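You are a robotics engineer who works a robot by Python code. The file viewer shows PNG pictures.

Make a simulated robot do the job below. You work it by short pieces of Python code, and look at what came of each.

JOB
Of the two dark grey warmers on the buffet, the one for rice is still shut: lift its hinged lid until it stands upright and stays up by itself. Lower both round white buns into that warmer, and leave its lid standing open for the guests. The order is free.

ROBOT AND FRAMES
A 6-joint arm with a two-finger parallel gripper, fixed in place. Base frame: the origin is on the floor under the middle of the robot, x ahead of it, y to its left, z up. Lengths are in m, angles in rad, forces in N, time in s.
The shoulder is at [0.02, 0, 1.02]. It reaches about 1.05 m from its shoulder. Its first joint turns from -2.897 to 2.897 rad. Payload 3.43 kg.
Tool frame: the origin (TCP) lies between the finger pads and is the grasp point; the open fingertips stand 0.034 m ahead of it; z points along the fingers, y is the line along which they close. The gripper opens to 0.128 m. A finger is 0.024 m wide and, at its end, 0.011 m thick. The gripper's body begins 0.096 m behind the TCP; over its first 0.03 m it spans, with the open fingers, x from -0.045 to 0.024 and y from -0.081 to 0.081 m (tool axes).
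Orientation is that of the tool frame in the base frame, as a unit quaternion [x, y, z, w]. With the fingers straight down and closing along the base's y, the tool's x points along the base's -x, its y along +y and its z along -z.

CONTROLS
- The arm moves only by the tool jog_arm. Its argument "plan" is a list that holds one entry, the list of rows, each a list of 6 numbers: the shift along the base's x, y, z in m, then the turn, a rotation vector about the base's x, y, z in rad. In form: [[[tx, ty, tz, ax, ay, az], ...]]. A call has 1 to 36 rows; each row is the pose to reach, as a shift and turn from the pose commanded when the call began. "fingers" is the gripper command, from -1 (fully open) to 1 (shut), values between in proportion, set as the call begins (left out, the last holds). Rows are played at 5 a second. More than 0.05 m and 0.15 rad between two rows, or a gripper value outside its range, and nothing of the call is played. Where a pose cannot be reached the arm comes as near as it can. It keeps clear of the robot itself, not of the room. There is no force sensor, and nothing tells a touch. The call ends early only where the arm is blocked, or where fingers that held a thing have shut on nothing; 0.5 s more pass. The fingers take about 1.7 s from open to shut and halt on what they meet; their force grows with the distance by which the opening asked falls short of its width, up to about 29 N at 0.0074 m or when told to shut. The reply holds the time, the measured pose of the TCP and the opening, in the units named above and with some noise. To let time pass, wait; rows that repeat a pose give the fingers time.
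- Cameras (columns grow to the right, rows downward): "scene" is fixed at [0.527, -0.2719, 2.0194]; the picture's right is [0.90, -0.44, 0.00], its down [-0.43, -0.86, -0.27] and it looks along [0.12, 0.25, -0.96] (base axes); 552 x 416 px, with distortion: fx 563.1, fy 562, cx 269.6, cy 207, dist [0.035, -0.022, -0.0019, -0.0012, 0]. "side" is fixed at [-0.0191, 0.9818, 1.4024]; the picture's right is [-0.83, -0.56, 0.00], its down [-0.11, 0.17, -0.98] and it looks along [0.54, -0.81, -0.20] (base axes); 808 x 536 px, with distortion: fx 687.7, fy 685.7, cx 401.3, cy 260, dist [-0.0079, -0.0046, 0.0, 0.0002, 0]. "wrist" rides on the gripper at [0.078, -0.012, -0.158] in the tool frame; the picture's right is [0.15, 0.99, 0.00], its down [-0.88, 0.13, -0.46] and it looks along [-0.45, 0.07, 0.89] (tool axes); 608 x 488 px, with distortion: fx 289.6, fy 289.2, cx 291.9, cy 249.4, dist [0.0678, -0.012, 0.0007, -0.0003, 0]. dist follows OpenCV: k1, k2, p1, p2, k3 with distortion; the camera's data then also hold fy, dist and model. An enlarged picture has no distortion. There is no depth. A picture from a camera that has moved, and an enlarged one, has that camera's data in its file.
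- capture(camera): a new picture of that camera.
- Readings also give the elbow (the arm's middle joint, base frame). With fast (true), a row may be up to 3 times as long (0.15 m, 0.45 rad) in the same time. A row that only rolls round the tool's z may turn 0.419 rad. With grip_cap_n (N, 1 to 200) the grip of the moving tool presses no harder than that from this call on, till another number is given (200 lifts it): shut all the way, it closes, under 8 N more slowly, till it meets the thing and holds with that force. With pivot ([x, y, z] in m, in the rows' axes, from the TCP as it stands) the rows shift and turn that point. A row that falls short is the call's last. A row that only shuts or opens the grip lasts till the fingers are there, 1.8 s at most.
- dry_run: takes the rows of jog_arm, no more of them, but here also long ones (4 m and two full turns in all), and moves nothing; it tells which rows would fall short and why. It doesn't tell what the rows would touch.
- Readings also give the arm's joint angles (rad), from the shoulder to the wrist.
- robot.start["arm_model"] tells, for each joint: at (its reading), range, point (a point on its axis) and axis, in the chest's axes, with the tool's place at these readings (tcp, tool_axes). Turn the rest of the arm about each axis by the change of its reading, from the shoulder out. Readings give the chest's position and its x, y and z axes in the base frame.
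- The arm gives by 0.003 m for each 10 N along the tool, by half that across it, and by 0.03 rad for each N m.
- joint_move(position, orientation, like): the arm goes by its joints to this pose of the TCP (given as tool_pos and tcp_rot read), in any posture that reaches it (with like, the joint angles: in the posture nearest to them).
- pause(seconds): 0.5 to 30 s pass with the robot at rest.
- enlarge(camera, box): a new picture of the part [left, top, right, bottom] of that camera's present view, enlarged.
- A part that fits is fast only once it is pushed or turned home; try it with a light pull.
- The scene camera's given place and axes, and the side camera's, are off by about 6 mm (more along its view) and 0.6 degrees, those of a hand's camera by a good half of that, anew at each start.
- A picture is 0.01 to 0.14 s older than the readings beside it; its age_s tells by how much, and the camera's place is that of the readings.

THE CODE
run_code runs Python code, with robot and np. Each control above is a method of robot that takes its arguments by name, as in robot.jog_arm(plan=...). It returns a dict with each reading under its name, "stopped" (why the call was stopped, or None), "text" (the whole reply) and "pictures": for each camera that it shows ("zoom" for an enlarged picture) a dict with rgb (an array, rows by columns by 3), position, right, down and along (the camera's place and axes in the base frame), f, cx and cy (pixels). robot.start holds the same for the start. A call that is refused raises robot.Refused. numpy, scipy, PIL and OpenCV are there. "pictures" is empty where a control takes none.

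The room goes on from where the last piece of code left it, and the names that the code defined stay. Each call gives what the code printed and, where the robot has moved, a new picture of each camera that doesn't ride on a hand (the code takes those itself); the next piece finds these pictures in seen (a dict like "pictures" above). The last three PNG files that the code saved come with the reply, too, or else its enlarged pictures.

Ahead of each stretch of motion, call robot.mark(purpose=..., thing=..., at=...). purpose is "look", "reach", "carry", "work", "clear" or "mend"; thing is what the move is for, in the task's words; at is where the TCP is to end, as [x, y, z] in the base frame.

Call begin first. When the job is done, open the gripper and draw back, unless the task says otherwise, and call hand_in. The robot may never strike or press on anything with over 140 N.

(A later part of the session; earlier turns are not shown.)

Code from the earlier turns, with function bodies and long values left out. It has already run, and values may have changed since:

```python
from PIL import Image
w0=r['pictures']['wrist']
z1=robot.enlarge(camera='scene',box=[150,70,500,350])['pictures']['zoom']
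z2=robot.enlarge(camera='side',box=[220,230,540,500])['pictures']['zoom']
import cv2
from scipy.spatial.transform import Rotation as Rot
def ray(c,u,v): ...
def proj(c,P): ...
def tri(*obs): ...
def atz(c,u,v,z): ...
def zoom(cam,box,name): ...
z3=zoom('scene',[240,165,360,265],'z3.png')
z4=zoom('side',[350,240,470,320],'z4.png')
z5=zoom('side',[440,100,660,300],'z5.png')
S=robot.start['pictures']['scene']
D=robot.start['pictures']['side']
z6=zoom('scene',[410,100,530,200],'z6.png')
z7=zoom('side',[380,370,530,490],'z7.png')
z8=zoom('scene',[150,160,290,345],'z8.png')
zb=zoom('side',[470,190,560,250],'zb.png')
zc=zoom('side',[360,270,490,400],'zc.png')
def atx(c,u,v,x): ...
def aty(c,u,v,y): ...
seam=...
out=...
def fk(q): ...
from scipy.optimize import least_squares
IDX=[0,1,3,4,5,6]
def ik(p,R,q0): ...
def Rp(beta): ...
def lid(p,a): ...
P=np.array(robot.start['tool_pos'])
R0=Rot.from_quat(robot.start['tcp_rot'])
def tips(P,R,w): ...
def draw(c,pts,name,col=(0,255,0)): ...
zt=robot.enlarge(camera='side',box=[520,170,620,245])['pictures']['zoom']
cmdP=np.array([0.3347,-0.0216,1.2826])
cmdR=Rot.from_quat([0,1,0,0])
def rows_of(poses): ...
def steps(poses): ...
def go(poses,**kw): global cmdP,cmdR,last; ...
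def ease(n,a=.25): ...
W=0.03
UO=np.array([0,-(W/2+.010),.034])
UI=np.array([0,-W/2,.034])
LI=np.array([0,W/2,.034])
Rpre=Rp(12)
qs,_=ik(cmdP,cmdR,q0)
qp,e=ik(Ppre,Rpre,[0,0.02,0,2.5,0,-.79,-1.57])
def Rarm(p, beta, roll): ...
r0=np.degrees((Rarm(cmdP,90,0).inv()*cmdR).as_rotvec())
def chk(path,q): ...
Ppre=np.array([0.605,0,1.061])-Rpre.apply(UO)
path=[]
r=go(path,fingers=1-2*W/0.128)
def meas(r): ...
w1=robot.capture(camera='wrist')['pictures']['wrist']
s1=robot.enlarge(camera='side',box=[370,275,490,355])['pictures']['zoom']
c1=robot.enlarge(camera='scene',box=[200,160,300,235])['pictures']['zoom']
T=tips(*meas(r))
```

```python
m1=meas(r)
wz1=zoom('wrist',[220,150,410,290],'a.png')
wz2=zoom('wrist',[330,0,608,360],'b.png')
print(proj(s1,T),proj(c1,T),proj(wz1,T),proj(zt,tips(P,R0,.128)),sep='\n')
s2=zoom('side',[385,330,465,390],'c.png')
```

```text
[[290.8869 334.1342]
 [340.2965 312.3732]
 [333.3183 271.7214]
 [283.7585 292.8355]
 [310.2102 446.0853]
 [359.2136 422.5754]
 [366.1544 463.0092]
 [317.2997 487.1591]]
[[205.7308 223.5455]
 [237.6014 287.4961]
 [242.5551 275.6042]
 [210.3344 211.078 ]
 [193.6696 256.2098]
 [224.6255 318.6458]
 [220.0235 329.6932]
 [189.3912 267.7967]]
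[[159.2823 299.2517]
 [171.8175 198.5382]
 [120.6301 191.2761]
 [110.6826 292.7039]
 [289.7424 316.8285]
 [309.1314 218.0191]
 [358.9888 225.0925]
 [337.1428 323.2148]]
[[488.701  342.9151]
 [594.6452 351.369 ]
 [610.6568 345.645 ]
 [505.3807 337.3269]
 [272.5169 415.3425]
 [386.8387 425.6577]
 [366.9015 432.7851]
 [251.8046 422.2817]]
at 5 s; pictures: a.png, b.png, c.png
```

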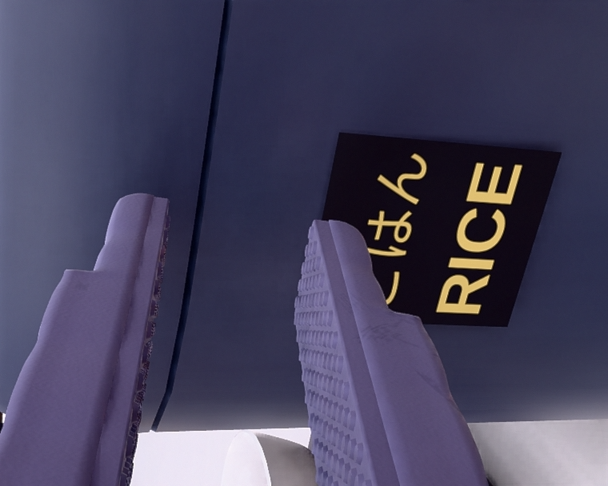

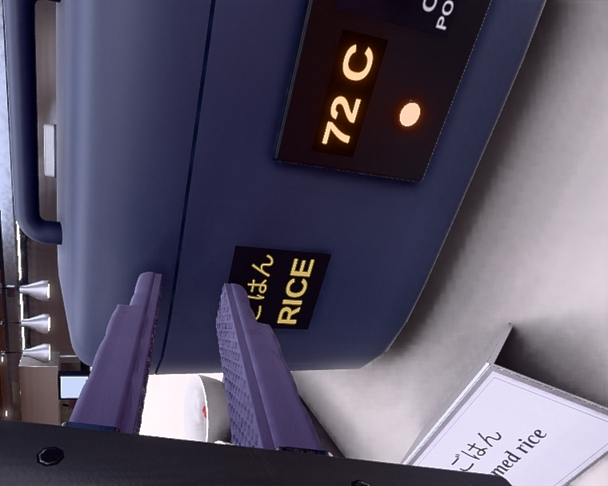

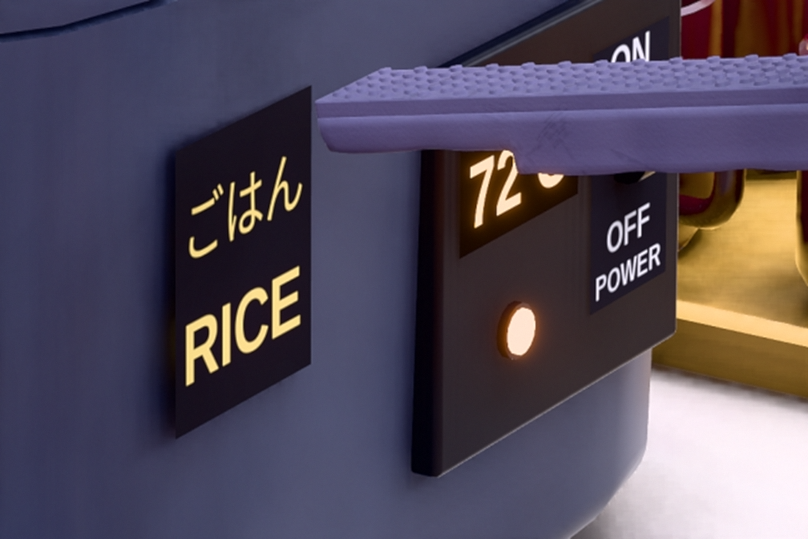

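```python
CAL={'scene':np.zeros(6),'side':np.zeros(6),'wrist':np.zeros(6)}
def which(c):
    p=np.array(c['position'])
    return 'scene' if np.linalg.norm(p-S['position'])<1e-3 else 'side' if np.linalg.norm(p-D['position'])<1e-3 else 'wrist'
def cal(c,C=None):
    x=(C or CAL)[which(c)];M=np.c_[c['right'],c['down'],c['along']]
    M2=M@Rot.from_rotvec(x[3:]).as_matrix();d=dict(c)
    d.update(position=np.array(c['position'])+M@x[:3],right=M2[:,0],down=M2[:,1],along=M2[:,2]);return d
T1=tips(*m1);T0=tips(P,R0,.128)
known=[(s1,(304,444),T1[4]),(s1,(353,421),T1[5]),(s1,(285,329),T1[0]),
       (c1,(225,207),T1[3]),(c1,(258,276),T1[2]),(c1,(239,318),T1[5]),
       (wz1,(169,199),T1[1]),(wz1,(313,220),T1[5]),(wz1,(294,317),T1[4]),
       (zt,(471,340),T0[0]),(zt,(577,348),T0[1])]
free=[[(wz1,339,132),(s2,312,86),(c1,326,368)],
      [(wz1,561,152),(s2,311,364)],[(wz1,508,326),(s2,175,439)],
      [(s2,174,152),(c1,260,201)],
      [(wz2,410,114),(s2,522,331),(w0,235,285)],
      [(wz2,421,182),(s2,437,477)],
      [(wz2,492,363),(z8,275,176),(z7,355,181)],
      [(wz2,511,323),(z8,317,177)],
      [(z8,248,74),(z7,181,260),(w0,331,265)],
      [(z8,241,198),(z7,430,329),(w0,294,229)],
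      [(z8,291,80),(z7,115,356)],
      [(z1,60,168),(z2,464,467),(w0,359,245)],[(z1,154.5,371),(z2,641,334),(w0,213,225)],
      [(z3,193,78),(z4,258,246),(wz2,27,223)],[(z3,324,333),(z4,484,175)]]
def ba():
    X0=np.array([tri(*o)[0] for o in free])
    def f(x):
        C={'scene':x[:6],'side':x[6:12],'wrist':x[12:18]};X=x[18:].reshape(-1,3);res=[]
        for c,uv,Pk in known:
            o,d=ray(cal(c,C),*uv);res+=list(np.cross(Pk-o,d)/0.0007)
        for Pk,ob in zip(X,free):
            for c,u,v in ob:
                o,d=ray(cal(c,C),u,v);sig=0.0005+np.linalg.norm(Pk-o)*(1.0/c['f']+(0.002 if which(c)=='wrist' else 0))
                res+=list(np.cross(Pk-o,d)/sig)
        sg=np.array([.004,.004,.007,.007,.007,.007])
        return np.r_[res,x[:6]/sg,x[6:12]/sg,x[12:18]/(sg*.55)]
    s=least_squares(f,np.r_[np.zeros(18),X0.ravel()]);x=s.x
    CAL.update(scene=x[:6],side=x[6:12],wrist=x[12:18]);print(CAL,s.cost,np.abs(s.fun).max());print(x[18:].reshape(-1,3))
ba()
# seam: intersect side rays with wrist's seam curve
sw=[(227,0),(215,90),(203,180),(193,250),(182,330)]
ss=[(zc,250,261),(zc,300,246),(zc,400,204),(zc,500,156)]
for z in (1.038,1.04,1.042):
    print(z,np.array([atz(cal(c),u,v,z) for c,u,v in ss])[:,:2].T)
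print(np.array([atx(cal(wz1),u,v,.623) for u,v in sw]))
print(np.array([atz(cal(z1),*s,1.065) for s in out])[:,:2].T)
for z in (1.04,1.05,1.06): print(z,'hinge ends',atz(cal(z6),136,86,z),atz(cal(z6),278,317,z))
```

```text
{'scene': array([ 0.0015, -0.002 ,  0.0037, -0.0012, -0.0065, -0.0115]), 'side': array([-0.0019, -0.0006, -0.0041, -0.0005,  0.0037,  0.0041]), 'wrist': array([-0.0003, -0.0007, -0.0017, -0.0023,  0.0006,  0.0003])} 65.47989422899214 5.998824890358513
[[ 0.6212 -0.0303  1.0082]
 [ 0.6217 -0.0248  0.9503]
 [ 0.6221  0.0249  0.9501]
 [ 0.6218  0.026   1.0105]
 [ 0.6156 -0.1001  0.9351]
 [ 0.6188 -0.0702  0.9111]
 [ 0.5439  0.0011  0.9   ]
 [ 0.5804 -0.0039  0.8484]
 [ 0.5611  0.0998  0.9013]
 [ 0.5062  0.0082  0.8505]
 [ 0.5965  0.093   0.8502]
 [ 0.5164  0.1548  0.8735]
 [ 0.5165 -0.1635  0.8719]
 [ 0.6704 -0.0123  1.1245]
 [ 0.6703 -0.1272  1.1233]]
1.038 [[ 0.635   0.6289  0.626   0.628 ]
 [ 0.0419  0.0129 -0.0641 -0.1585]]
1.04 [[ 0.6314  0.6254  0.6225  0.6245]
 [ 0.0471  0.0182 -0.0584 -0.1523]]
1.042 [[ 0.6278  0.6218  0.6189  0.6209]
 [ 0.0523  0.0235 -0.0527 -0.146 ]]
[[ 0.623  -0.0511  1.0411]
 [ 0.623  -0.0316  1.0411]
 [ 0.623  -0.0103  1.041 ]
 [ 0.623   0.0077  1.0412]
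 [ 0.623   0.0299  1.0412]]
[[ 0.6302  0.6546  0.6933  0.757   0.8262  0.8958  0.9361  0.9641  0.9789  0.9836  0.9872  0.9878  0.9836  0.9732  0.9559  0.9295  0.8882  0.8015  0.7127
   0.667   0.6397  0.6229  0.6185  0.6158  0.6207]
 [ 0.059   0.0887  0.102   0.1067  0.1063  0.1048  0.0977  0.081   0.054   0.0198 -0.0587 -0.1302 -0.1643 -0.1948 -0.2186 -0.2309 -0.2372 -0.239  -0.2364
  -0.2268 -0.2112 -0.182  -0.1343 -0.0468  0.0244]]
1.04 hinge ends [ 1.0018 -0.0025  1.04  ] [ 1.0021 -0.1248  1.04  ]
1.05 hinge ends [ 0.997  -0.0052  1.05  ] [ 0.9973 -0.1263  1.05  ]
1.06 hinge ends [ 0.9921 -0.0079  1.06  ] [ 0.9925 -0.1278  1.06  ]
at 5 s; pictures: none, as the robot has not moved
```

```python
free[0]=[(wz1,339,132),(s2,312,86)];free[1]=[(wz1,561,152),(s2,311,364),(c1,326,368)]
ba()
for z in (1.038,1.04,1.042):
    print(z,np.array([atz(cal(c),u,v,z) for c,u,v in seam])[:,:2].T)
print(np.array([atx(cal(wz1),u,v,.623) for u,v in sw]))
print(np.array([atz(cal(z1),*s,1.065) for s in out])[:,:2].T)
for z in (1.04,1.05,1.06): print(z,'hinge ends',atz(cal(z6),136,86,z),atz(cal(z6),278,317,z))
print([atz(cal(c1),u,v,1.064) for u,v in ((231,66),(249,146),(285,228),(330,325),(372,416))])
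# soup warmer: hinge centre vs rim
for z in (1.045,1.05,1.055):
    a=atz(cal(zb),319,274,z);b=atx(cal(zb),446,239,a[0]);print(z,a,b,'barrel bottom',aty(cal(zb),319,297,a[1]))
print(np.array([atz(cal(zb),u,v,1.04) for u,v in ((286,325),(310,338),(400,353),(600,375),(800,391))]))
```

```text
{'scene': array([ 0.0007, -0.0028, -0.0012, -0.0031, -0.0053, -0.0055]), 'side': array([-0.0007, -0.0005, -0.0051, -0.0003,  0.0024,  0.0046]), 'wrist': array([-0.0005, -0.0005, -0.    , -0.0026,  0.0007,  0.0004])} 8.922679034114541 1.1999205930988965
[[ 0.6217 -0.0242  1.0102]
 [ 0.6218 -0.0237  0.9507]
 [ 0.6224  0.0255  0.9503]
 [ 0.6222  0.0255  1.0102]
 [ 0.6157 -0.099   0.9354]
 [ 0.6189 -0.0692  0.9114]
 [ 0.544   0.0013  0.9001]
 [ 0.5795 -0.0049  0.8512]
 [ 0.5616  0.0996  0.901 ]
 [ 0.5063  0.0081  0.8503]
 [ 0.5971  0.0926  0.8497]
 [ 0.5167  0.1548  0.8733]
 [ 0.5162 -0.164   0.8717]
 [ 0.6709 -0.0127  1.1243]
 [ 0.6707 -0.1282  1.123 ]]
1.038 [[ 0.9689  0.9437  0.8814  0.7948  0.7175  0.6845  0.6828  0.6522  0.6354  0.6294  0.6265  0.6286  0.634 ]
 [ 0.0661  0.0801  0.0852  0.0883  0.0874  0.0821  0.0841  0.0692  0.042   0.013  -0.064  -0.1584 -0.1984]]
1.04 [[ 0.9635  0.9384  0.8765  0.7903  0.7135  0.6807  0.679   0.6485  0.6318  0.6258  0.623   0.6251  0.6304]
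 [ 0.0712  0.085   0.0901  0.0932  0.0923  0.087   0.089   0.0742  0.0472  0.0183 -0.0583 -0.1522 -0.192 ]]
1.042 [[ 0.9581  0.9332  0.8716  0.7858  0.7094  0.6768  0.6751  0.6449  0.6283  0.6223  0.6194  0.6215  0.6268]
 [ 0.0762  0.09    0.0951  0.0981  0.0972  0.092   0.0939  0.0792  0.0523  0.0236 -0.0526 -0.1459 -0.1855]]
[[ 0.623  -0.0503  1.0411]
 [ 0.623  -0.0308  1.0411]
 [ 0.623  -0.0097  1.0411]
 [ 0.623   0.0082  1.0412]
 [ 0.623   0.0303  1.0413]]
[[ 0.6304  0.6552  0.6941  0.7581  0.8275  0.8974  0.9377  0.9658  0.9805  0.985   0.9882  0.9884  0.9841  0.9735  0.9559  0.9293  0.8879  0.8008  0.7116
   0.6657  0.6384  0.6216  0.6175  0.6154  0.6207]
 [ 0.0584  0.088   0.1011  0.1054  0.1046  0.1025  0.0951  0.0783  0.051   0.0167 -0.0622 -0.134  -0.1682 -0.1987 -0.2225 -0.2347 -0.2407 -0.2421 -0.2389
  -0.2289 -0.2131 -0.1836 -0.1358 -0.0478  0.0237]]
1.04 hinge ends [ 1.0031 -0.0058  1.04  ] [ 1.0028 -0.1287  1.04  ]
1.05 hinge ends [ 0.9982 -0.0085  1.05  ] [ 0.9979 -0.1301  1.05  ]
1.06 hinge ends [ 0.9934 -0.0112  1.06  ] [ 0.9931 -0.1316  1.06  ]
[array([0.6283, 0.0553, 1.064 ]), array([0.6219, 0.028 , 1.064 ]), array([ 0.6204, -0.002 ,  1.064 ]), array([ 0.6194, -0.0373,  1.064 ]), array([ 0.6184, -0.0699,  1.064 ])]
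1.045 [ 1.0245 -1.266   1.045 ] [ 1.0245 -1.39    1.0445] barrel bottom [ 1.0242 -1.266   1.0357]
1.05 [ 1.0099 -1.2346  1.05  ] [ 1.0099 -1.3569  1.0495] barrel bottom [ 1.0096 -1.2346  1.0408]
1.055 [ 0.9953 -1.2032  1.055 ] [ 0.9953 -1.3238  1.0545] barrel bottom [ 0.9951 -1.2032  1.0459]
[[ 0.9914 -1.1661  1.04  ]
 [ 0.9696 -1.1413  1.04  ]
 [ 0.9255 -1.126   1.04  ]
 [ 0.8421 -1.1176  1.04  ]
 [ 0.7671 -1.1221  1.04  ]]
at 5 s; pictures: none, as the robot has not moved
```

```python
HG=np.array([0.986,0,1.051])
Rc=Rp(7);Pc=np.array([0.6225,0,1.0515])-Rc.apply(UI)
path=[(cmdP+(Pc-cmdP)*s,Rp(12-5*s)) for s in (.3,.6,.8,.92,1)]
robot.mark(purpose='reach',thing='hinged lid of the rice warmer',at=[float(x) for x in Pc])
r=go(path)
def look(box=[370,275,490,355],wb=[200,130,410,300]):
    global wz,sz
    wz=zoom('wrist',wb,'a.png');sz=zoom('side',box,'b.png')
look()
```

```text
time: 6.3
tool_pos: [0.5827, 0.0008, 1.0421]
tcp_rot: [-0.528, 0.528, -0.471, 0.47]
grip_width: 0.03
joint angles: [-0.003, 0.134, 0.0, 2.527, 0.005, -0.976, -1.576]
elbow: [0.1148, 0.0013, 1.4099]
joints allow a turn about the tool's z of: [4.538, -1.396]
chest position: [-0.0, -0.0004, 1.0197]
chest axes: [[1.0, 0.0, 0.0001], [0.0, 1.0, -0.0001], [-0.0001, 0.0001, 1.0]]
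stopped None err [-0.0042  0.0008  0.0013] [-0.0011 -0.0071 -0.0009]
at 6 s; pictures: scene, side, a.png, b.png
```

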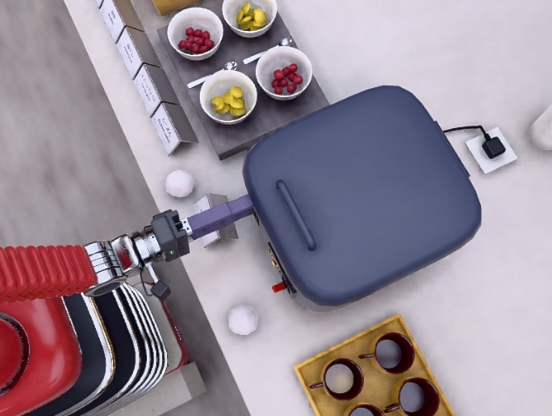

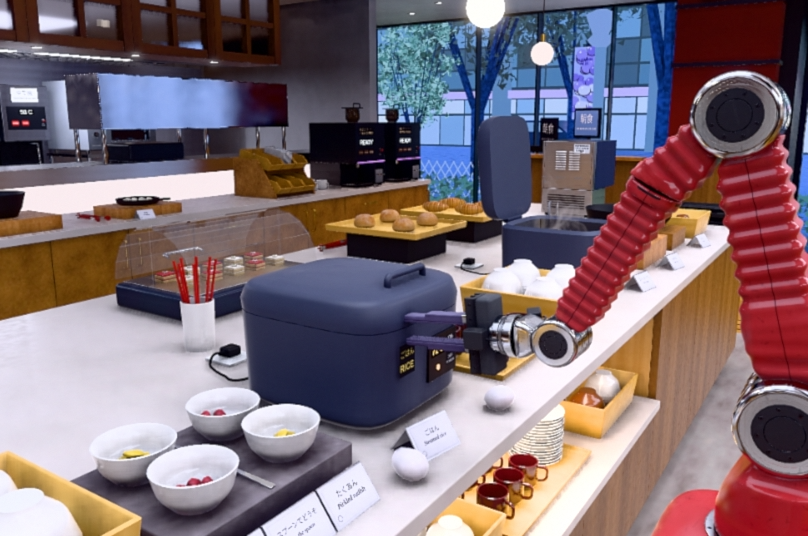

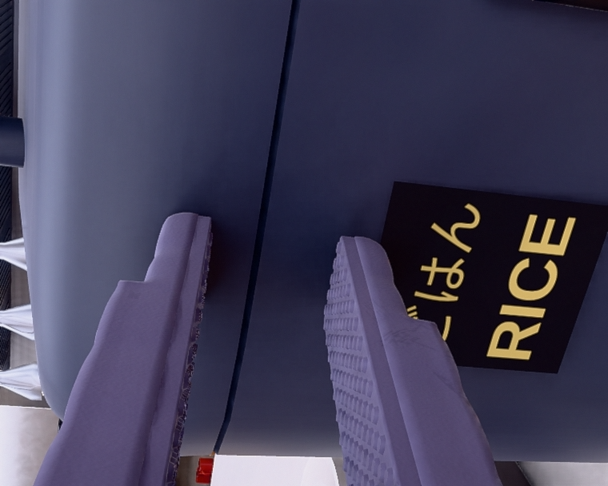

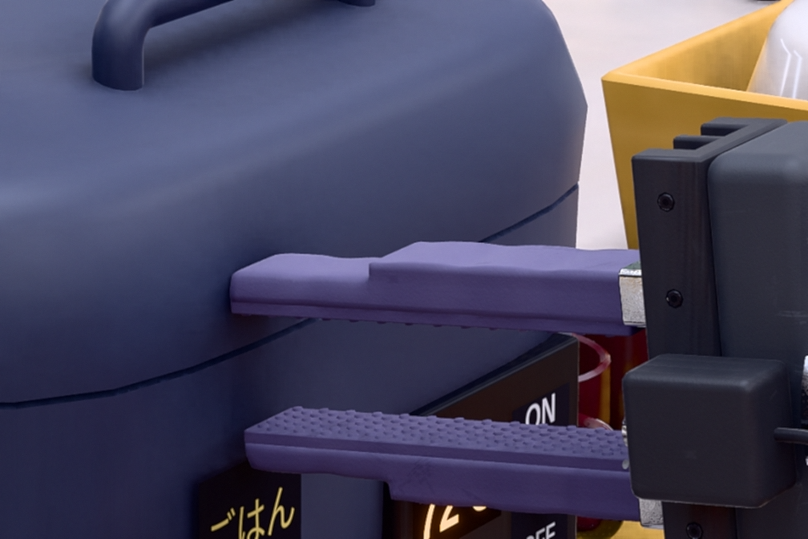

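```python
C0=np.array([0.6230,0,1.0515])
def lp(a,b,C=None,T=None):
    R=Rp(b);return (lid(C0 if C is None else C,a)-R.apply(UI if T is None else T),R)
path=[lp(7*s,7-7*s) for s in ease(7,.3)]
robot.mark(purpose='work',thing='hinged lid of the rice warmer',at=[float(x) for x in path[-1][0]])
r=go(path)
look([360,250,495,350])
```

```text
time: 8.0
tool_pos: [0.5871, 0.0002, 1.0799]
tcp_rot: [-0.501, 0.502, -0.499, 0.497]
grip_width: 0.0297
joint angles: [-0.005, 0.108, 0.0, 2.513, 0.01, -1.044, -1.578]
elbow: [0.1002, -0.0014, 1.4112]
joints allow a turn about the tool's z of: [4.538, -1.396]
chest position: [0.0003, -0.0005, 1.0197]
chest axes: [[1.0, 0.0, 0.0], [0.0, 1.0, -0.0001], [0.0, 0.0001, 1.0]]
stopped None err [-0.0047  0.0002 -0.0008] [-0.001  0.007 -0.003]
at 8 s; pictures: scene, side, a.png, b.png
```

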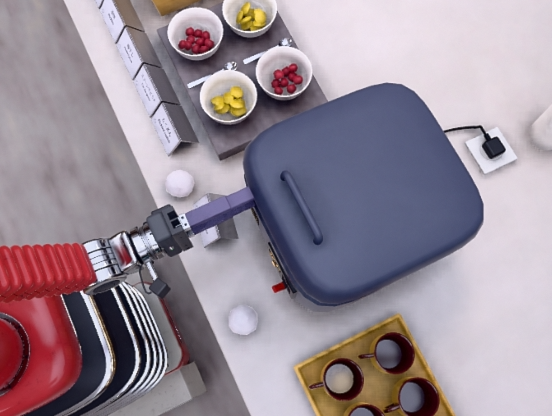

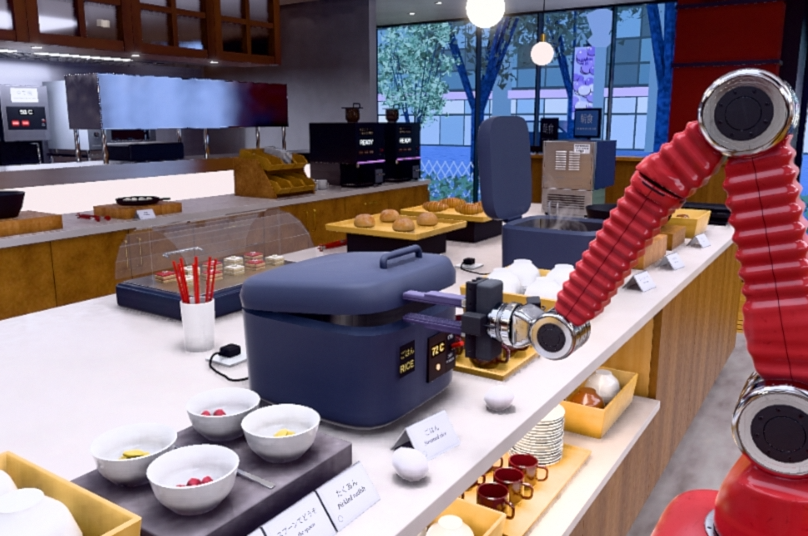

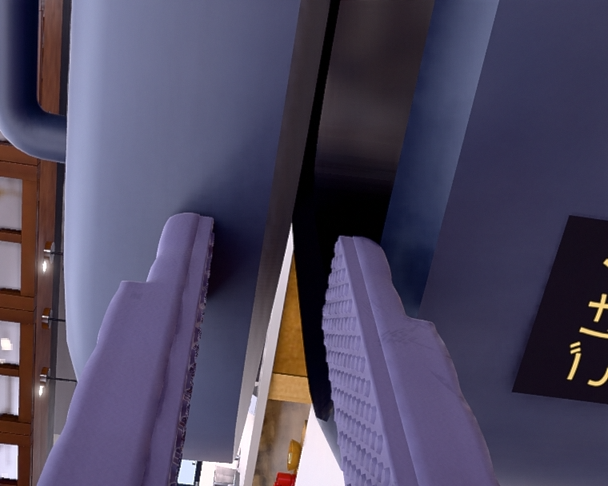

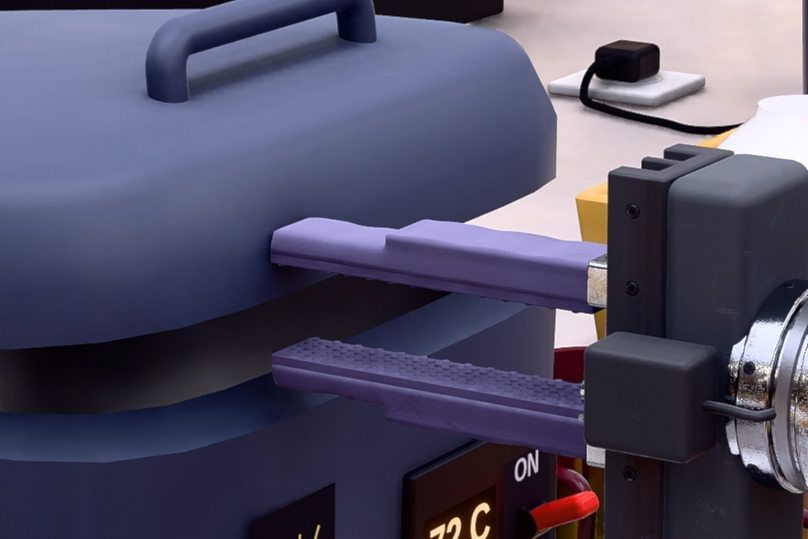

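```python
path=[lp(7+25*s,-15*(1-(1-s)**1.5)) for s in ease(14,.25)]
print(robot.dry_run(plan=[rows_of(path)])['text'],steps(path))
assert 'every row' in robot.dry_run(plan=[rows_of(path)])['text']
robot.mark(purpose='work',thing='hinged lid of the rice warmer',at=[float(x) for x in path[-1][0]])
r=go(path)
look([320,160,470,260])
```

```text
every row is in reach (np.float64(0.014766808831670841), 0.032884169905595624)
time: 11.2
tool_pos: [0.6462, -0.0005, 1.2207]
tcp_rot: [0.426, -0.43, 0.565, -0.561]
grip_width: 0.0306
joint angles: [-0.003, 0.086, 0.0, 2.279, 0.012, -1.065, -1.578]
elbow: [0.0925, -0.0013, 1.4145]
joints allow a turn about the tool's z of: [4.538, -1.396]
chest position: [0.0001, -0.0004, 1.0197]
chest axes: [[1.0, 0.0, 0.0001], [0.0, 1.0, -0.0001], [-0.0001, 0.0001, 1.0]]
stopped None err [-0.0033 -0.0005  0.0002] [ 0.001  -0.009  -0.0079]
at 11 s; pictures: scene, side, a.png, b.png
```

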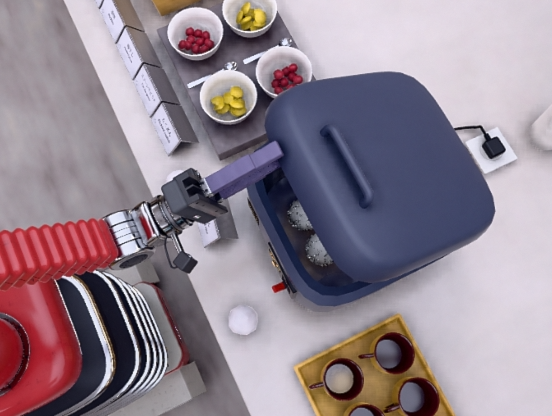

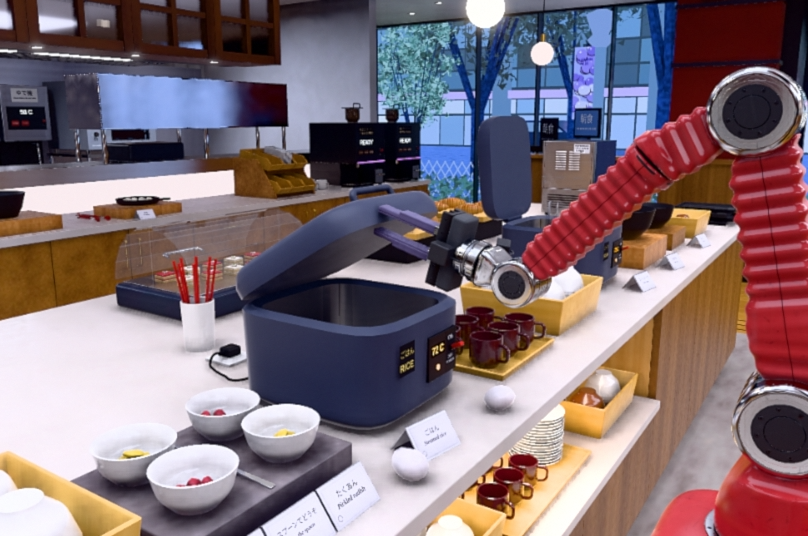

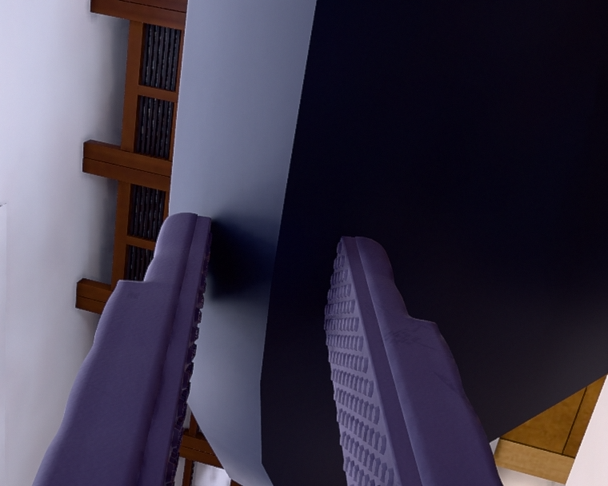

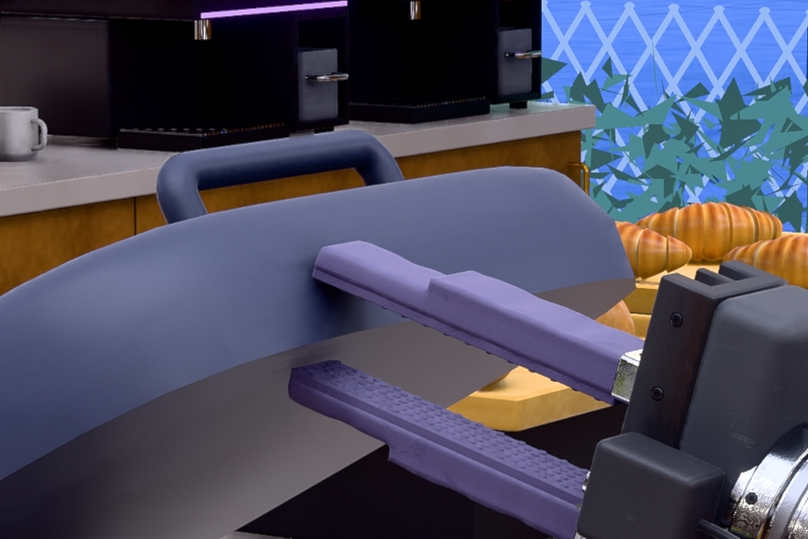

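```python
cz=zoom('scene',[285,115,405,215],'c.png')
m2=meas(r);sz2=sz;wz_2=wz
print(tips(*m2))
e=[(0,480),(80,437),(180,390),(300,346),(500,302),(634,277)]
for a in (29,30,31):
    n=Rot.from_rotvec([0,np.radians(a),0]).apply([0,0,1]);p0=lid([0.8,0,1.042],a)
    pts=[]
    for u,v in e:
        o,d=ray(cal(sz),u,v);pts.append(lid(o+d*((p0-o)@n)/(d@n),-a))
    print(a,np.array(pts)[:,:2].T)
    print(' handle',proj(cal(sz),[lid([0.6709,-0.0127,1.1237],a),lid([0.6707,-0.1282,1.1237],a)]).ravel(),proj(cal(cz),[lid([0.6709,-0.0127,1.1237],a),lid([0.6707,-0.1282,1.1237],a)]).ravel())
    print(' tips',lid(m2[0]+m2[1].apply(UI),-a),lid(m2[0]+m2[1].apply(LI),-a))
```

```text
[[ 0.675   0.0112  1.2445]
 [ 0.6748 -0.0128  1.2445]
 [ 0.6718 -0.0127  1.2551]
 [ 0.672   0.0113  1.2551]
 [ 0.6831  0.0112  1.2151]
 [ 0.683  -0.0128  1.215 ]
 [ 0.6859 -0.0128  1.2044]
 [ 0.6861  0.0112  1.2045]]
29 [[ 0.6749  0.6437  0.6137  0.5926  0.592   0.5977]
 [ 0.1302  0.1244  0.1083  0.0714 -0.042  -0.1381]]
 handle [185.0033 192.3303 377.3607 162.7921] [206.2068  67.1543 366.1432 354.3557]
 tips [ 0.6203 -0.0008  1.0692] [ 0.6413 -0.0008  1.0478]
30 [[ 0.6969  0.6669  0.638   0.6175  0.6169  0.6224]
 [ 0.1049  0.0963  0.077   0.0369 -0.0808 -0.1799]]
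 handle [175.888  179.5142 368.7002 150.8854] [217.1672  57.812  378.2374 345.9771]
 tips [ 0.62   -0.0008  1.0628] [ 0.6414 -0.0008  1.0418]
31 [[ 0.716   0.6872  0.6593  0.6394  0.6388  0.6442]
 [ 0.0829  0.0718  0.0496  0.0066 -0.1151 -0.2167]]
 handle [166.6268 166.9086 359.8954 139.1742] [228.3895  48.3818 390.5984 337.4891]
 tips [ 0.6198 -0.0008  1.0564] [ 0.6416 -0.0008  1.0358]
at 11 s; pictures: c.png
```

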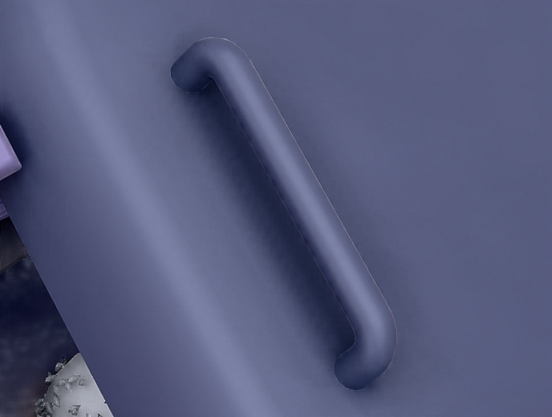

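```python
path=[]
c_now=lid(cmdP+cmdR.apply(LI),-30);print(c_now)
for s in ease(26,.3):
    a=30+60.5*s;b=-15+5*max(0,(a-70)/20.5)**2
    xl=0.6185+W*np.sin(np.radians(min(90,a-b)))+0.0035*max(0,1-(a-30)/25)
    path.append(lp(a,b,np.array([xl,0,1.042+(c_now[2]-1.042)*(1-s)]),LI))
t=robot.dry_run(plan=[rows_of(path)])['text'];print(t,steps(path),rows_of(path)[0])
assert 'every row' in t
robot.mark(purpose='work',thing='hinged lid of the rice warmer',at=[float(x) for x in path[-1][0]])
r=go(path)
look([150,90,400,340],[150,80,450,320])
```

```text
[0.6445 0.     1.043 ]
every row is in reach (np.float64(0.019676532102591956), 0.013629341819899008) [-0.00041846847033455425, 0.0, 0.0017096456098306678, 0.0, 0.0, 0.0]
time: 16.7
tool_pos: [0.9449, 0.0016, 1.3972]
tcp_rot: [0.454, -0.455, 0.542, -0.541]
grip_width: 0.0294
joint angles: [-0.003, 0.658, 0.0, 0.902, 0.037, -0.164, -1.609]
elbow: [0.2937, 0.0017, 1.3085]
joints allow a turn about the tool's z of: [4.538, -1.396]
chest position: [0.0007, -0.0005, 1.0197]
chest axes: [[1.0, 0.0, -0.0004], [0.0, 1.0, 0.0], [0.0004, 0.0, 1.0]]
stopped None err [ 0.001   0.0016 -0.0002] [ 0.0002  0.0003 -0.002 ]
at 17 s; pictures: scene, side, a.png, b.png
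```

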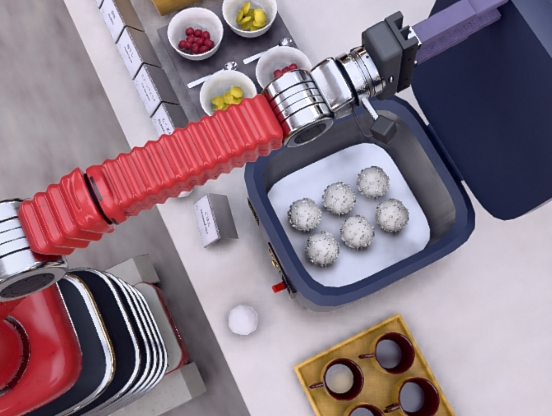

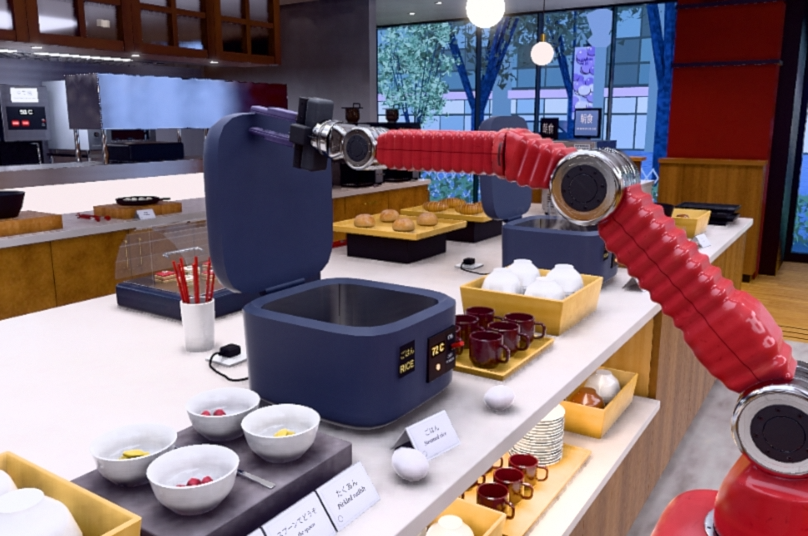

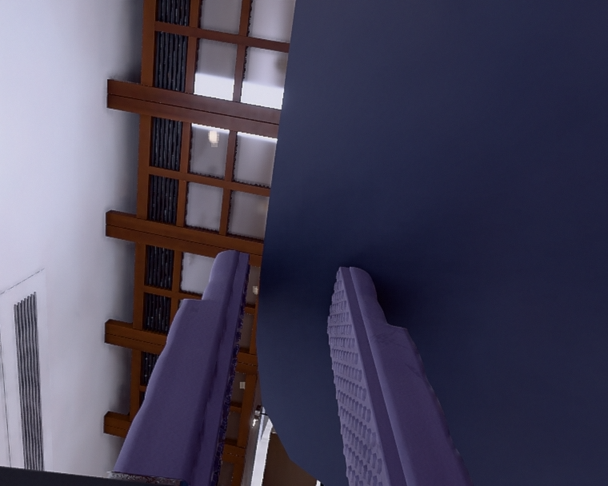

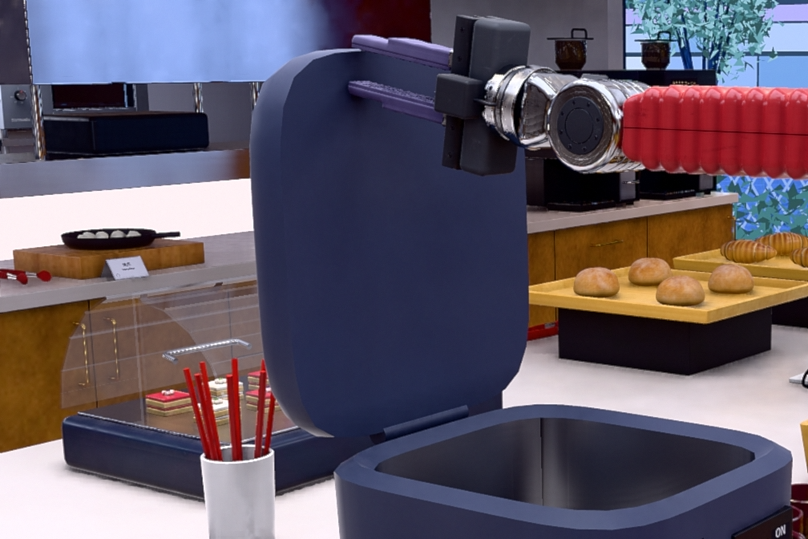

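```python
m3=meas(r);sz3=sz
# outline of the lid's underside (superellipse) drawn at trial angles
th=np.linspace(0,2*np.pi,120)
def se(a,b,n=5): return np.c_[a*np.sign(np.cos(th))*np.abs(np.cos(th))**(2/n),b*np.sign(np.sin(th))*np.abs(np.sin(th))**(2/n)]
U=np.c_[se(.18,.165)+[0.802,-0.069],np.full(len(th),1.042)]
s3=robot.enlarge(camera='side',box=[170,100,370,310])['pictures']['zoom']
im=np.ascontiguousarray(s3['rgb']).copy()
for a,col in ((91,(0,255,0)),(95,(255,255,0))):
    for u,v in proj(cal(s3),lid(U,a)): cv2.circle(im,(int(round(u)),int(round(v))),1,col,-1)
Image.fromarray(im).save('a.png')
im=np.ascontiguousarray(z5['rgb']).copy()
a=atz(cal(zb),319,274,1.051);off=np.array([a[0]-HG[0],a[1]-0.06+0.069,0])
for an,col in ((91,(0,255,0)),(95,(255,255,0))):
    for u,v in proj(cal(z5),lid(U,an)+off): cv2.circle(im,(int(round(u)),int(round(v))),1,col,-1)
Image.fromarray(im).save('b.png')
c3=zoom('scene',[235,105,485,315],'c.png')
```

```text
at 17 s; pictures: a.png, b.png, c.png
```

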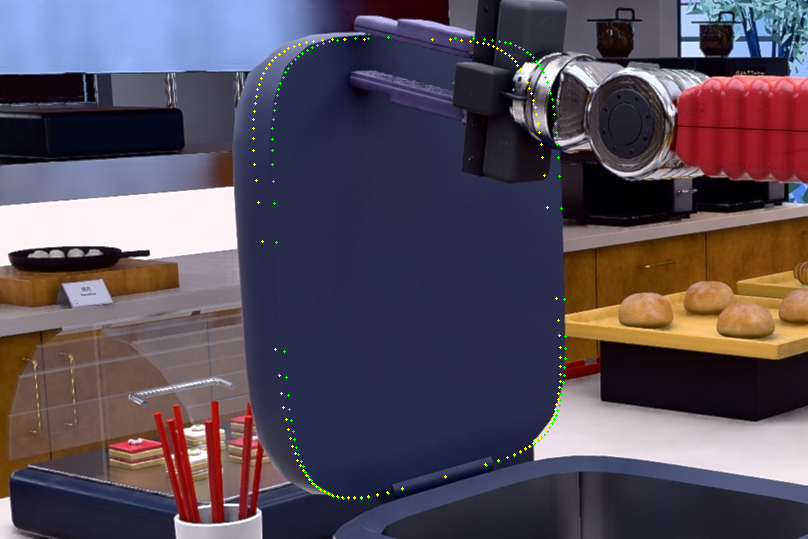

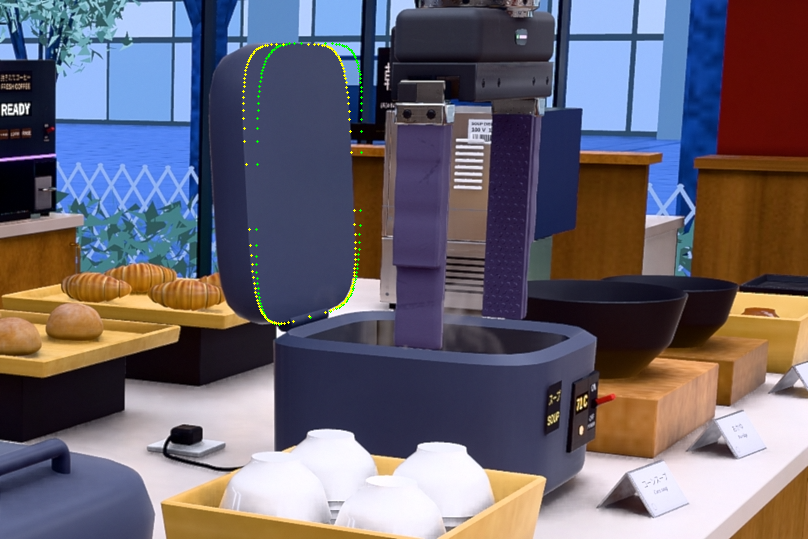

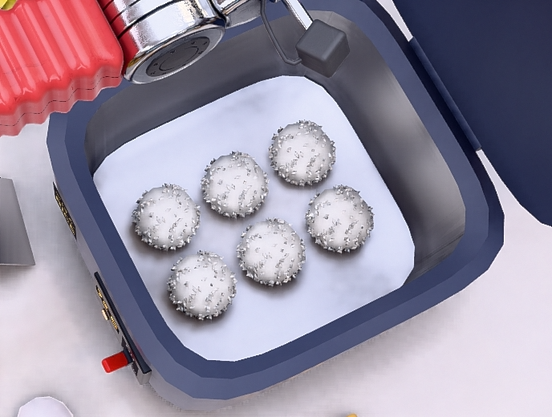

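```python
C3=cal(c3)
rim=[(84,147),(91,174),(130,255),(166,326),(186,349),(208,360),(237,359),(300,333),(400,287),(440,263),(460,240),(465,217),(458,187),(420,110),(385,45),(360,22)]
print('rim',np.array([atz(C3,*s,1.04) for s in rim])[:,:2].T)
fl=[(93,174),(112,152),(150,129),(210,101),(255,84),(285,76),(312,80),(333,99),(365,155),(398,211),(413,247),(413,272),(402,286)]
balls=[(166,217),(235,185),(302,154),(201,285),(271,252),(339,218)]
for z in (.87,.89,.91,.93):
    print(z,np.array([atz(C3,*s,z) for s in fl])[:,:2].T);print(' balls',np.array([atz(C3,*s,z+.01) for s in balls])[:,:2].T, 66/C3['f']*(2.02-z)*1.03)
print('tray corner',atz(cal(z1),121,134,.85),atz(cal(z1),119,125,.88),'card2',atz(cal(z1),43,128,.85),atz(cal(z1),88,105,.85))
b1=zoom('scene',[140,150,230,218],'a.png');b2=zoom('scene',[200,285,290,353],'b.png');b3=zoom('side',[380,375,530,490],'c.png')
```

```text
rim [[ 0.6594  0.6538  0.6519  0.6518  0.6584  0.6713  0.6945  0.7552  0.8553  0.8985  0.9256  0.9408  0.9498  0.9568  0.9604  0.9509]
 [ 0.0333  0.007  -0.0771 -0.1487 -0.1746 -0.1917 -0.2021 -0.2062 -0.2092 -0.206  -0.1956 -0.1791 -0.1519 -0.0719 -0.0006  0.0306]]
0.87 [[ 0.6774  0.7068  0.7557  0.8295  0.8833  0.9176  0.942   0.9518  0.9512  0.9516  0.9459  0.9322  0.9142]
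 [ 0.054   0.0674  0.0728  0.0729  0.0688  0.0626  0.0453  0.0156 -0.0561 -0.1263 -0.1674 -0.1908 -0.1986]]
 balls [[ 0.7246  0.8066  0.8874  0.724   0.8061  0.8881]
 [-0.0255 -0.0264 -0.0273 -0.1067 -0.1077 -0.1068]] 0.06995078740157482
0.89 [[ 0.6748  0.7037  0.7518  0.8243  0.8772  0.9108  0.9348  0.9445  0.9439  0.9442  0.9386  0.9252  0.9076]
 [ 0.0484  0.0615  0.0669  0.067   0.0629  0.0568  0.0398  0.0106 -0.0598 -0.1288 -0.1692 -0.1921 -0.1999]]
 balls [[ 0.7211  0.8017  0.8811  0.7206  0.8012  0.8818]
 [-0.0298 -0.0306 -0.0315 -0.1095 -0.1105 -0.1096]] 0.06873425196850394
0.91 [[ 0.6722  0.7006  0.7478  0.8191  0.871   0.904   0.9277  0.9371  0.9365  0.9369  0.9314  0.9182  0.9009]
 [ 0.0427  0.0557  0.0609  0.061   0.057   0.051   0.0343  0.0056 -0.0636 -0.1313 -0.171  -0.1935 -0.2011]]
 balls [[ 0.7177  0.7968  0.8749  0.7172  0.7964  0.8755]
 [-0.0341 -0.0349 -0.0358 -0.1124 -0.1133 -0.1125]] 0.06751771653543306
0.93 [[ 0.6697  0.6975  0.7439  0.8138  0.8648  0.8973  0.9205  0.9298  0.9292  0.9295  0.9241  0.9112  0.8942]
 [ 0.0371  0.0498  0.055   0.055   0.0511  0.0452  0.0289  0.0007 -0.0673 -0.1338 -0.1728 -0.1949 -0.2024]]
 balls [[ 0.7143  0.792   0.8686  0.7138  0.7915  0.8692]
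 [-0.0384 -0.0392 -0.04   -0.1153 -0.1162 -0.1154]] 0.0663011811023622
tray corner [0.62   0.1731 0.85  ] [0.6209 0.1757 0.88  ] card2 [0.5196 0.2329 0.85  ] [0.5949 0.237  0.85  ]
at 17 s; pictures: a.png, b.png, c.png
```

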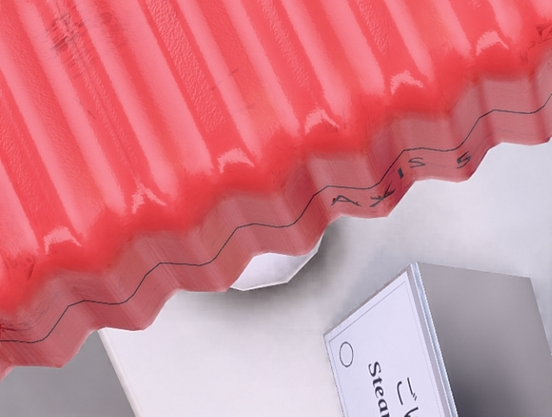

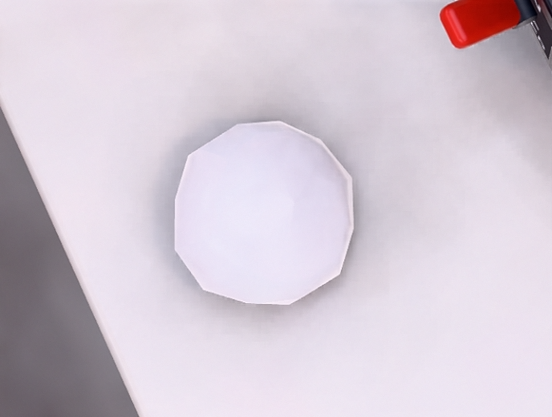

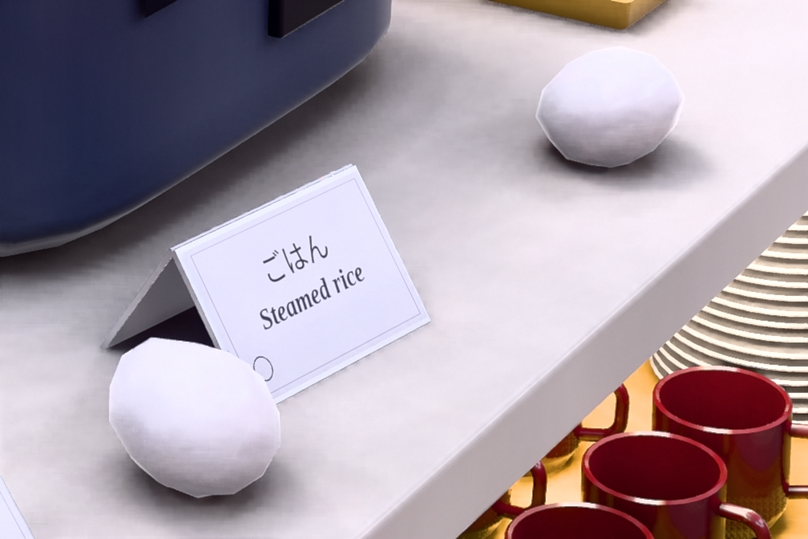

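```python
path=[lp(90.5+3.2*s,-10+3*s,np.array([0.6485,0,1.042]),LI) for s in (.2,.55,.85,1)]
t=robot.dry_run(plan=[rows_of(path)])['text'];print(t)
assert 'every row' in t
robot.mark(purpose='work',thing='hinged lid of the rice warmer',at=[float(x) for x in path[-1][0]])
r=go(path)
def lidpic(angs=(91,95),name='a.png'):
    s3=robot.enlarge(camera='side',box=[170,100,370,310])['pictures']['zoom']
    im=np.ascontiguousarray(s3['rgb']).copy()
    for a,col in zip(angs,((0,255,0),(255,255,0))):
        for u,v in proj(cal(s3),lid(U,a)): cv2.circle(im,(int(round(u)),int(round(v))),1,col,-1)
    Image.fromarray(im).save(name)
lidpic()
def bez(Ps,s):
    Ps=[np.array(p,float) for p in Ps]
    while len(Ps)>1: Ps=[a+(b-a)*s for a,b in zip(Ps,Ps[1:])]
    return Ps[0]
def bez_arc(Ps,ss):
    t=np.linspace(0,1,400);X=np.array([bez(Ps,x) for x in t]);L=np.r_[0,np.cumsum(np.linalg.norm(np.diff(X,axis=0),axis=1))]
    return [bez(Ps,np.interp(s*L[-1],L,t)) for s in ss]
def sm(x): x=np.clip(x,0,1);return x*x*(3-2*x)
def Rg(pitch,lean,yaw=0): return Rot.from_rotvec([0,0,np.radians(yaw)])*Rot.from_rotvec([np.radians(lean),0,0])*Rp(90-pitch)
BL=np.array([0.5167,0.1548,0.8733]);BR=np.array([0.5162,-0.164,0.8727])
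RL=Rg(4,12);print(RL.as_matrix())
GL=BL-RL.apply([0,0,.022]);PL=GL-RL.apply([0,0,.065])
ss=ease(22,.25);pts=bez_arc([cmdP,[0.72,0,1.36],PL-RL.apply([0,0,.22]),PL],ss)
dR=(RL*Rarm(PL,86,0).inv()).as_rotvec()
path=[(p,Rot.from_rotvec(dR*sm((s-.4)/.6))*Rarm(p,-7+93*s,0)) for p,s in zip(pts,ss)]
chk(path,np.array(r['joint angles']))
```

```text
every row is in reach
time: 18.0
tool_pos: [0.9629, -0.0012, 1.4001]
tcp_rot: [0.47, -0.47, 0.529, -0.528]
grip_width: 0.0297
joint angles: [0.0, 0.742, 0.0, 0.714, 0.059, -0.005, -1.632]
elbow: [0.3204, 0.0006, 1.2854]
joints allow a turn about the tool's z of: [6.283, -4.189]
chest position: [0.0007, -0.0005, 1.0197]
chest axes: [[1.0, 0.0, -0.0005], [0.0, 1.0, 0.0], [0.0005, 0.0, 1.0]]
stopped None err [-0.0003 -0.0012  0.001 ] [-0.0009  0.0051 -0.0011]
[[ 0.     -0.9976  0.0698]
 [-0.9781  0.0145  0.2074]
 [-0.2079 -0.0682 -0.9758]]
[[ 0.959  0.     1.398 -0.     0.725  0.753  0.003 -0.02  -1.574  0.   ]
 [ 0.948  0.     1.396 -0.     0.675  0.827 -0.003 -0.018 -1.568  0.   ]
 [ 0.929  0.001  1.393 -0.001  0.602  0.931 -0.007 -0.004 -1.564  0.   ]
 [ 0.903  0.002  1.386 -0.002  0.513  1.05   0.002  0.028 -1.573  0.   ]
 [ 0.869  0.004  1.376 -0.005  0.415  1.175  0.001  0.082 -1.572  0.   ]
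 [ 0.83   0.009  1.362 -0.011  0.315  1.296  0.     0.158 -1.571  0.   ]
 [ 0.791  0.014  1.346 -0.019  0.226  1.398  0.     0.242 -1.571  0.   ]
 [ 0.754  0.021  1.326 -0.029  0.15   1.486  0.     0.329 -1.571  0.   ]
 [ 0.718  0.029  1.305 -0.042  0.086  1.562  0.     0.415 -1.571  0.   ]
 [ 0.684  0.038  1.281 -0.058  0.033  1.631 -0.004  0.499 -1.563  0.   ]
 [ 0.651  0.048  1.255 -0.078 -0.009  1.693 -0.015  0.578 -1.532  0.   ]
 [ 0.621  0.058  1.226 -0.1   -0.039  1.75  -0.017  0.65  -1.494  0.   ]
 [ 0.594  0.069  1.196 -0.121 -0.057  1.804 -0.005  0.711 -1.46   0.   ]
 [ 0.569  0.08   1.163 -0.138 -0.061  1.856  0.022  0.76  -1.437  0.   ]
 [ 0.548  0.091  1.127 -0.15  -0.05   1.903  0.063  0.795 -1.429  0.   ]
 [ 0.531  0.103  1.09  -0.159 -0.021  1.943  0.112  0.818 -1.437  0.   ]
 [ 0.519  0.114  1.052 -0.165  0.028  1.97   0.164  0.833 -1.459  0.   ]
 [ 0.513  0.123  1.018 -0.169  0.086  1.98   0.204  0.843 -1.487  0.   ]
 [ 0.51   0.129  0.992 -0.172  0.142  1.976  0.23   0.852 -1.511  0.   ]
 [ 0.51   0.133  0.973 -0.175  0.187  1.966  0.245  0.861 -1.529  0.   ]
 [ 0.51   0.136  0.962 -0.177  0.217  1.957  0.252  0.867 -1.539  0.   ]
 [ 0.511  0.137  0.958 -0.177  0.227  1.954  0.254  0.869 -1.542  0.   ]]
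(np.float64(0.042659491880775745), 0.10423233035193534)
every row is in reach
at 18 s; pictures: scene, side, a.png
```

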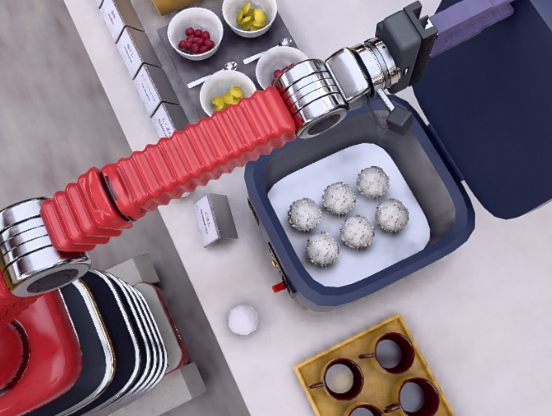

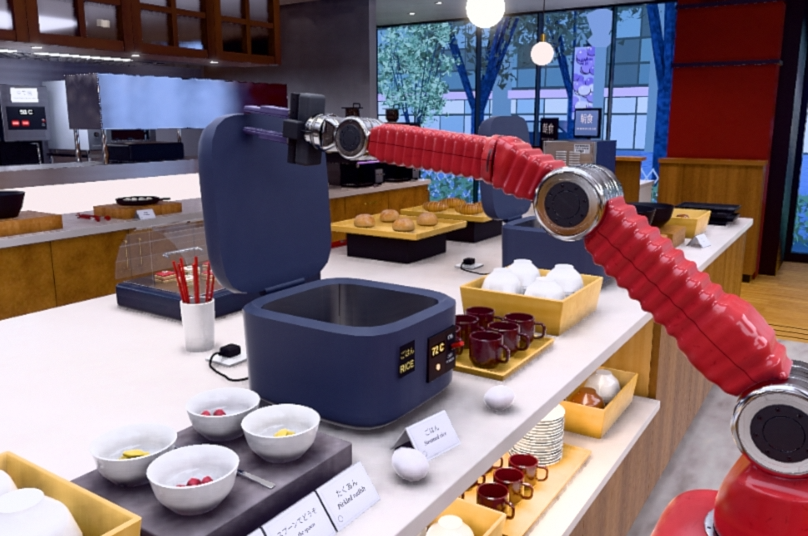

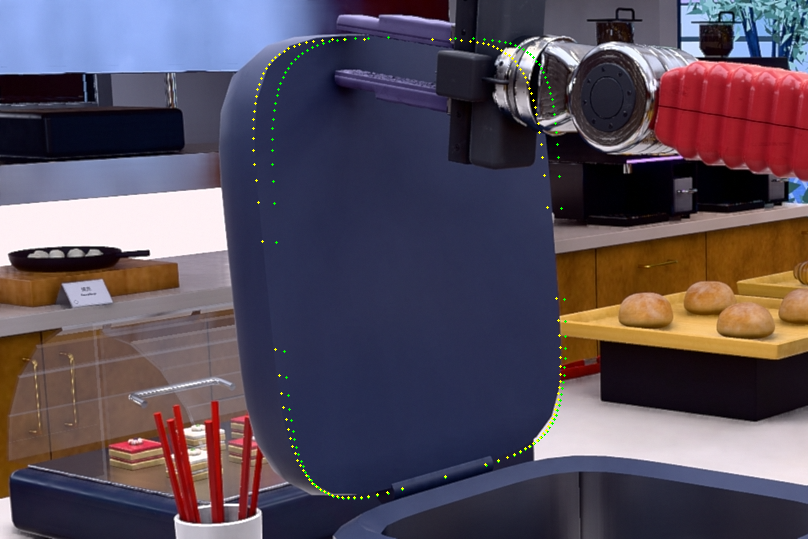

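```python
path=[(p,Rot.from_rotvec(dR*sm((s-.4)/.6))*Rarm(p,-7+93*(1-(1-s)**1.3),0)) for p,s in zip(pts,ss)]
t=robot.dry_run(plan=[rows_of(path)])['text'];print(t,steps(path));assert 'every row' in t
robot.mark(purpose='reach',thing='left round white bun',at=[float(x) for x in GL])
r=go(path,fingers=1-2*0.084/0.128)
w4=robot.capture(camera='wrist')['pictures']['wrist'];draw(cal(w4),[BL],'b.png')
wz4=robot.enlarge(camera='wrist',box=[200,170,400,330])['pictures']['zoom']
ring=lambda B,rr=.03:np.array([B+[rr*np.cos(t),rr*np.sin(t),0] for t in np.linspace(0,6.28,24)])
draw(cal(wz4),np.r_[[BL],ring(BL)],'c.png');lidpic()
```

```text
every row is in reach (np.float64(0.042659491880775745), 0.11862302075590106)
time: 22.6
tool_pos: [0.513, 0.1375, 0.9595]
tcp_rot: [-0.7, 0.705, 0.048, 0.1]
grip_width: 0.0836
joint angles: [-0.178, 0.225, 0.0, 1.948, 0.253, 0.876, -1.539]
elbow: [0.1473, 0.0229, 1.4009]
joints allow a turn about the tool's z of: [4.538, -1.396]
chest position: [0.0005, -0.0005, 1.0197]
chest axes: [[1.0, 0.0, -0.0003], [0.0, 1.0, 0.0], [0.0003, 0.0, 1.0]]
stopped None err [0.0024 0.0007 0.0013] [ 0.0004 -0.0042 -0.0002]
at 23 s; pictures: scene, side, b.png, c.png, a.png
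```

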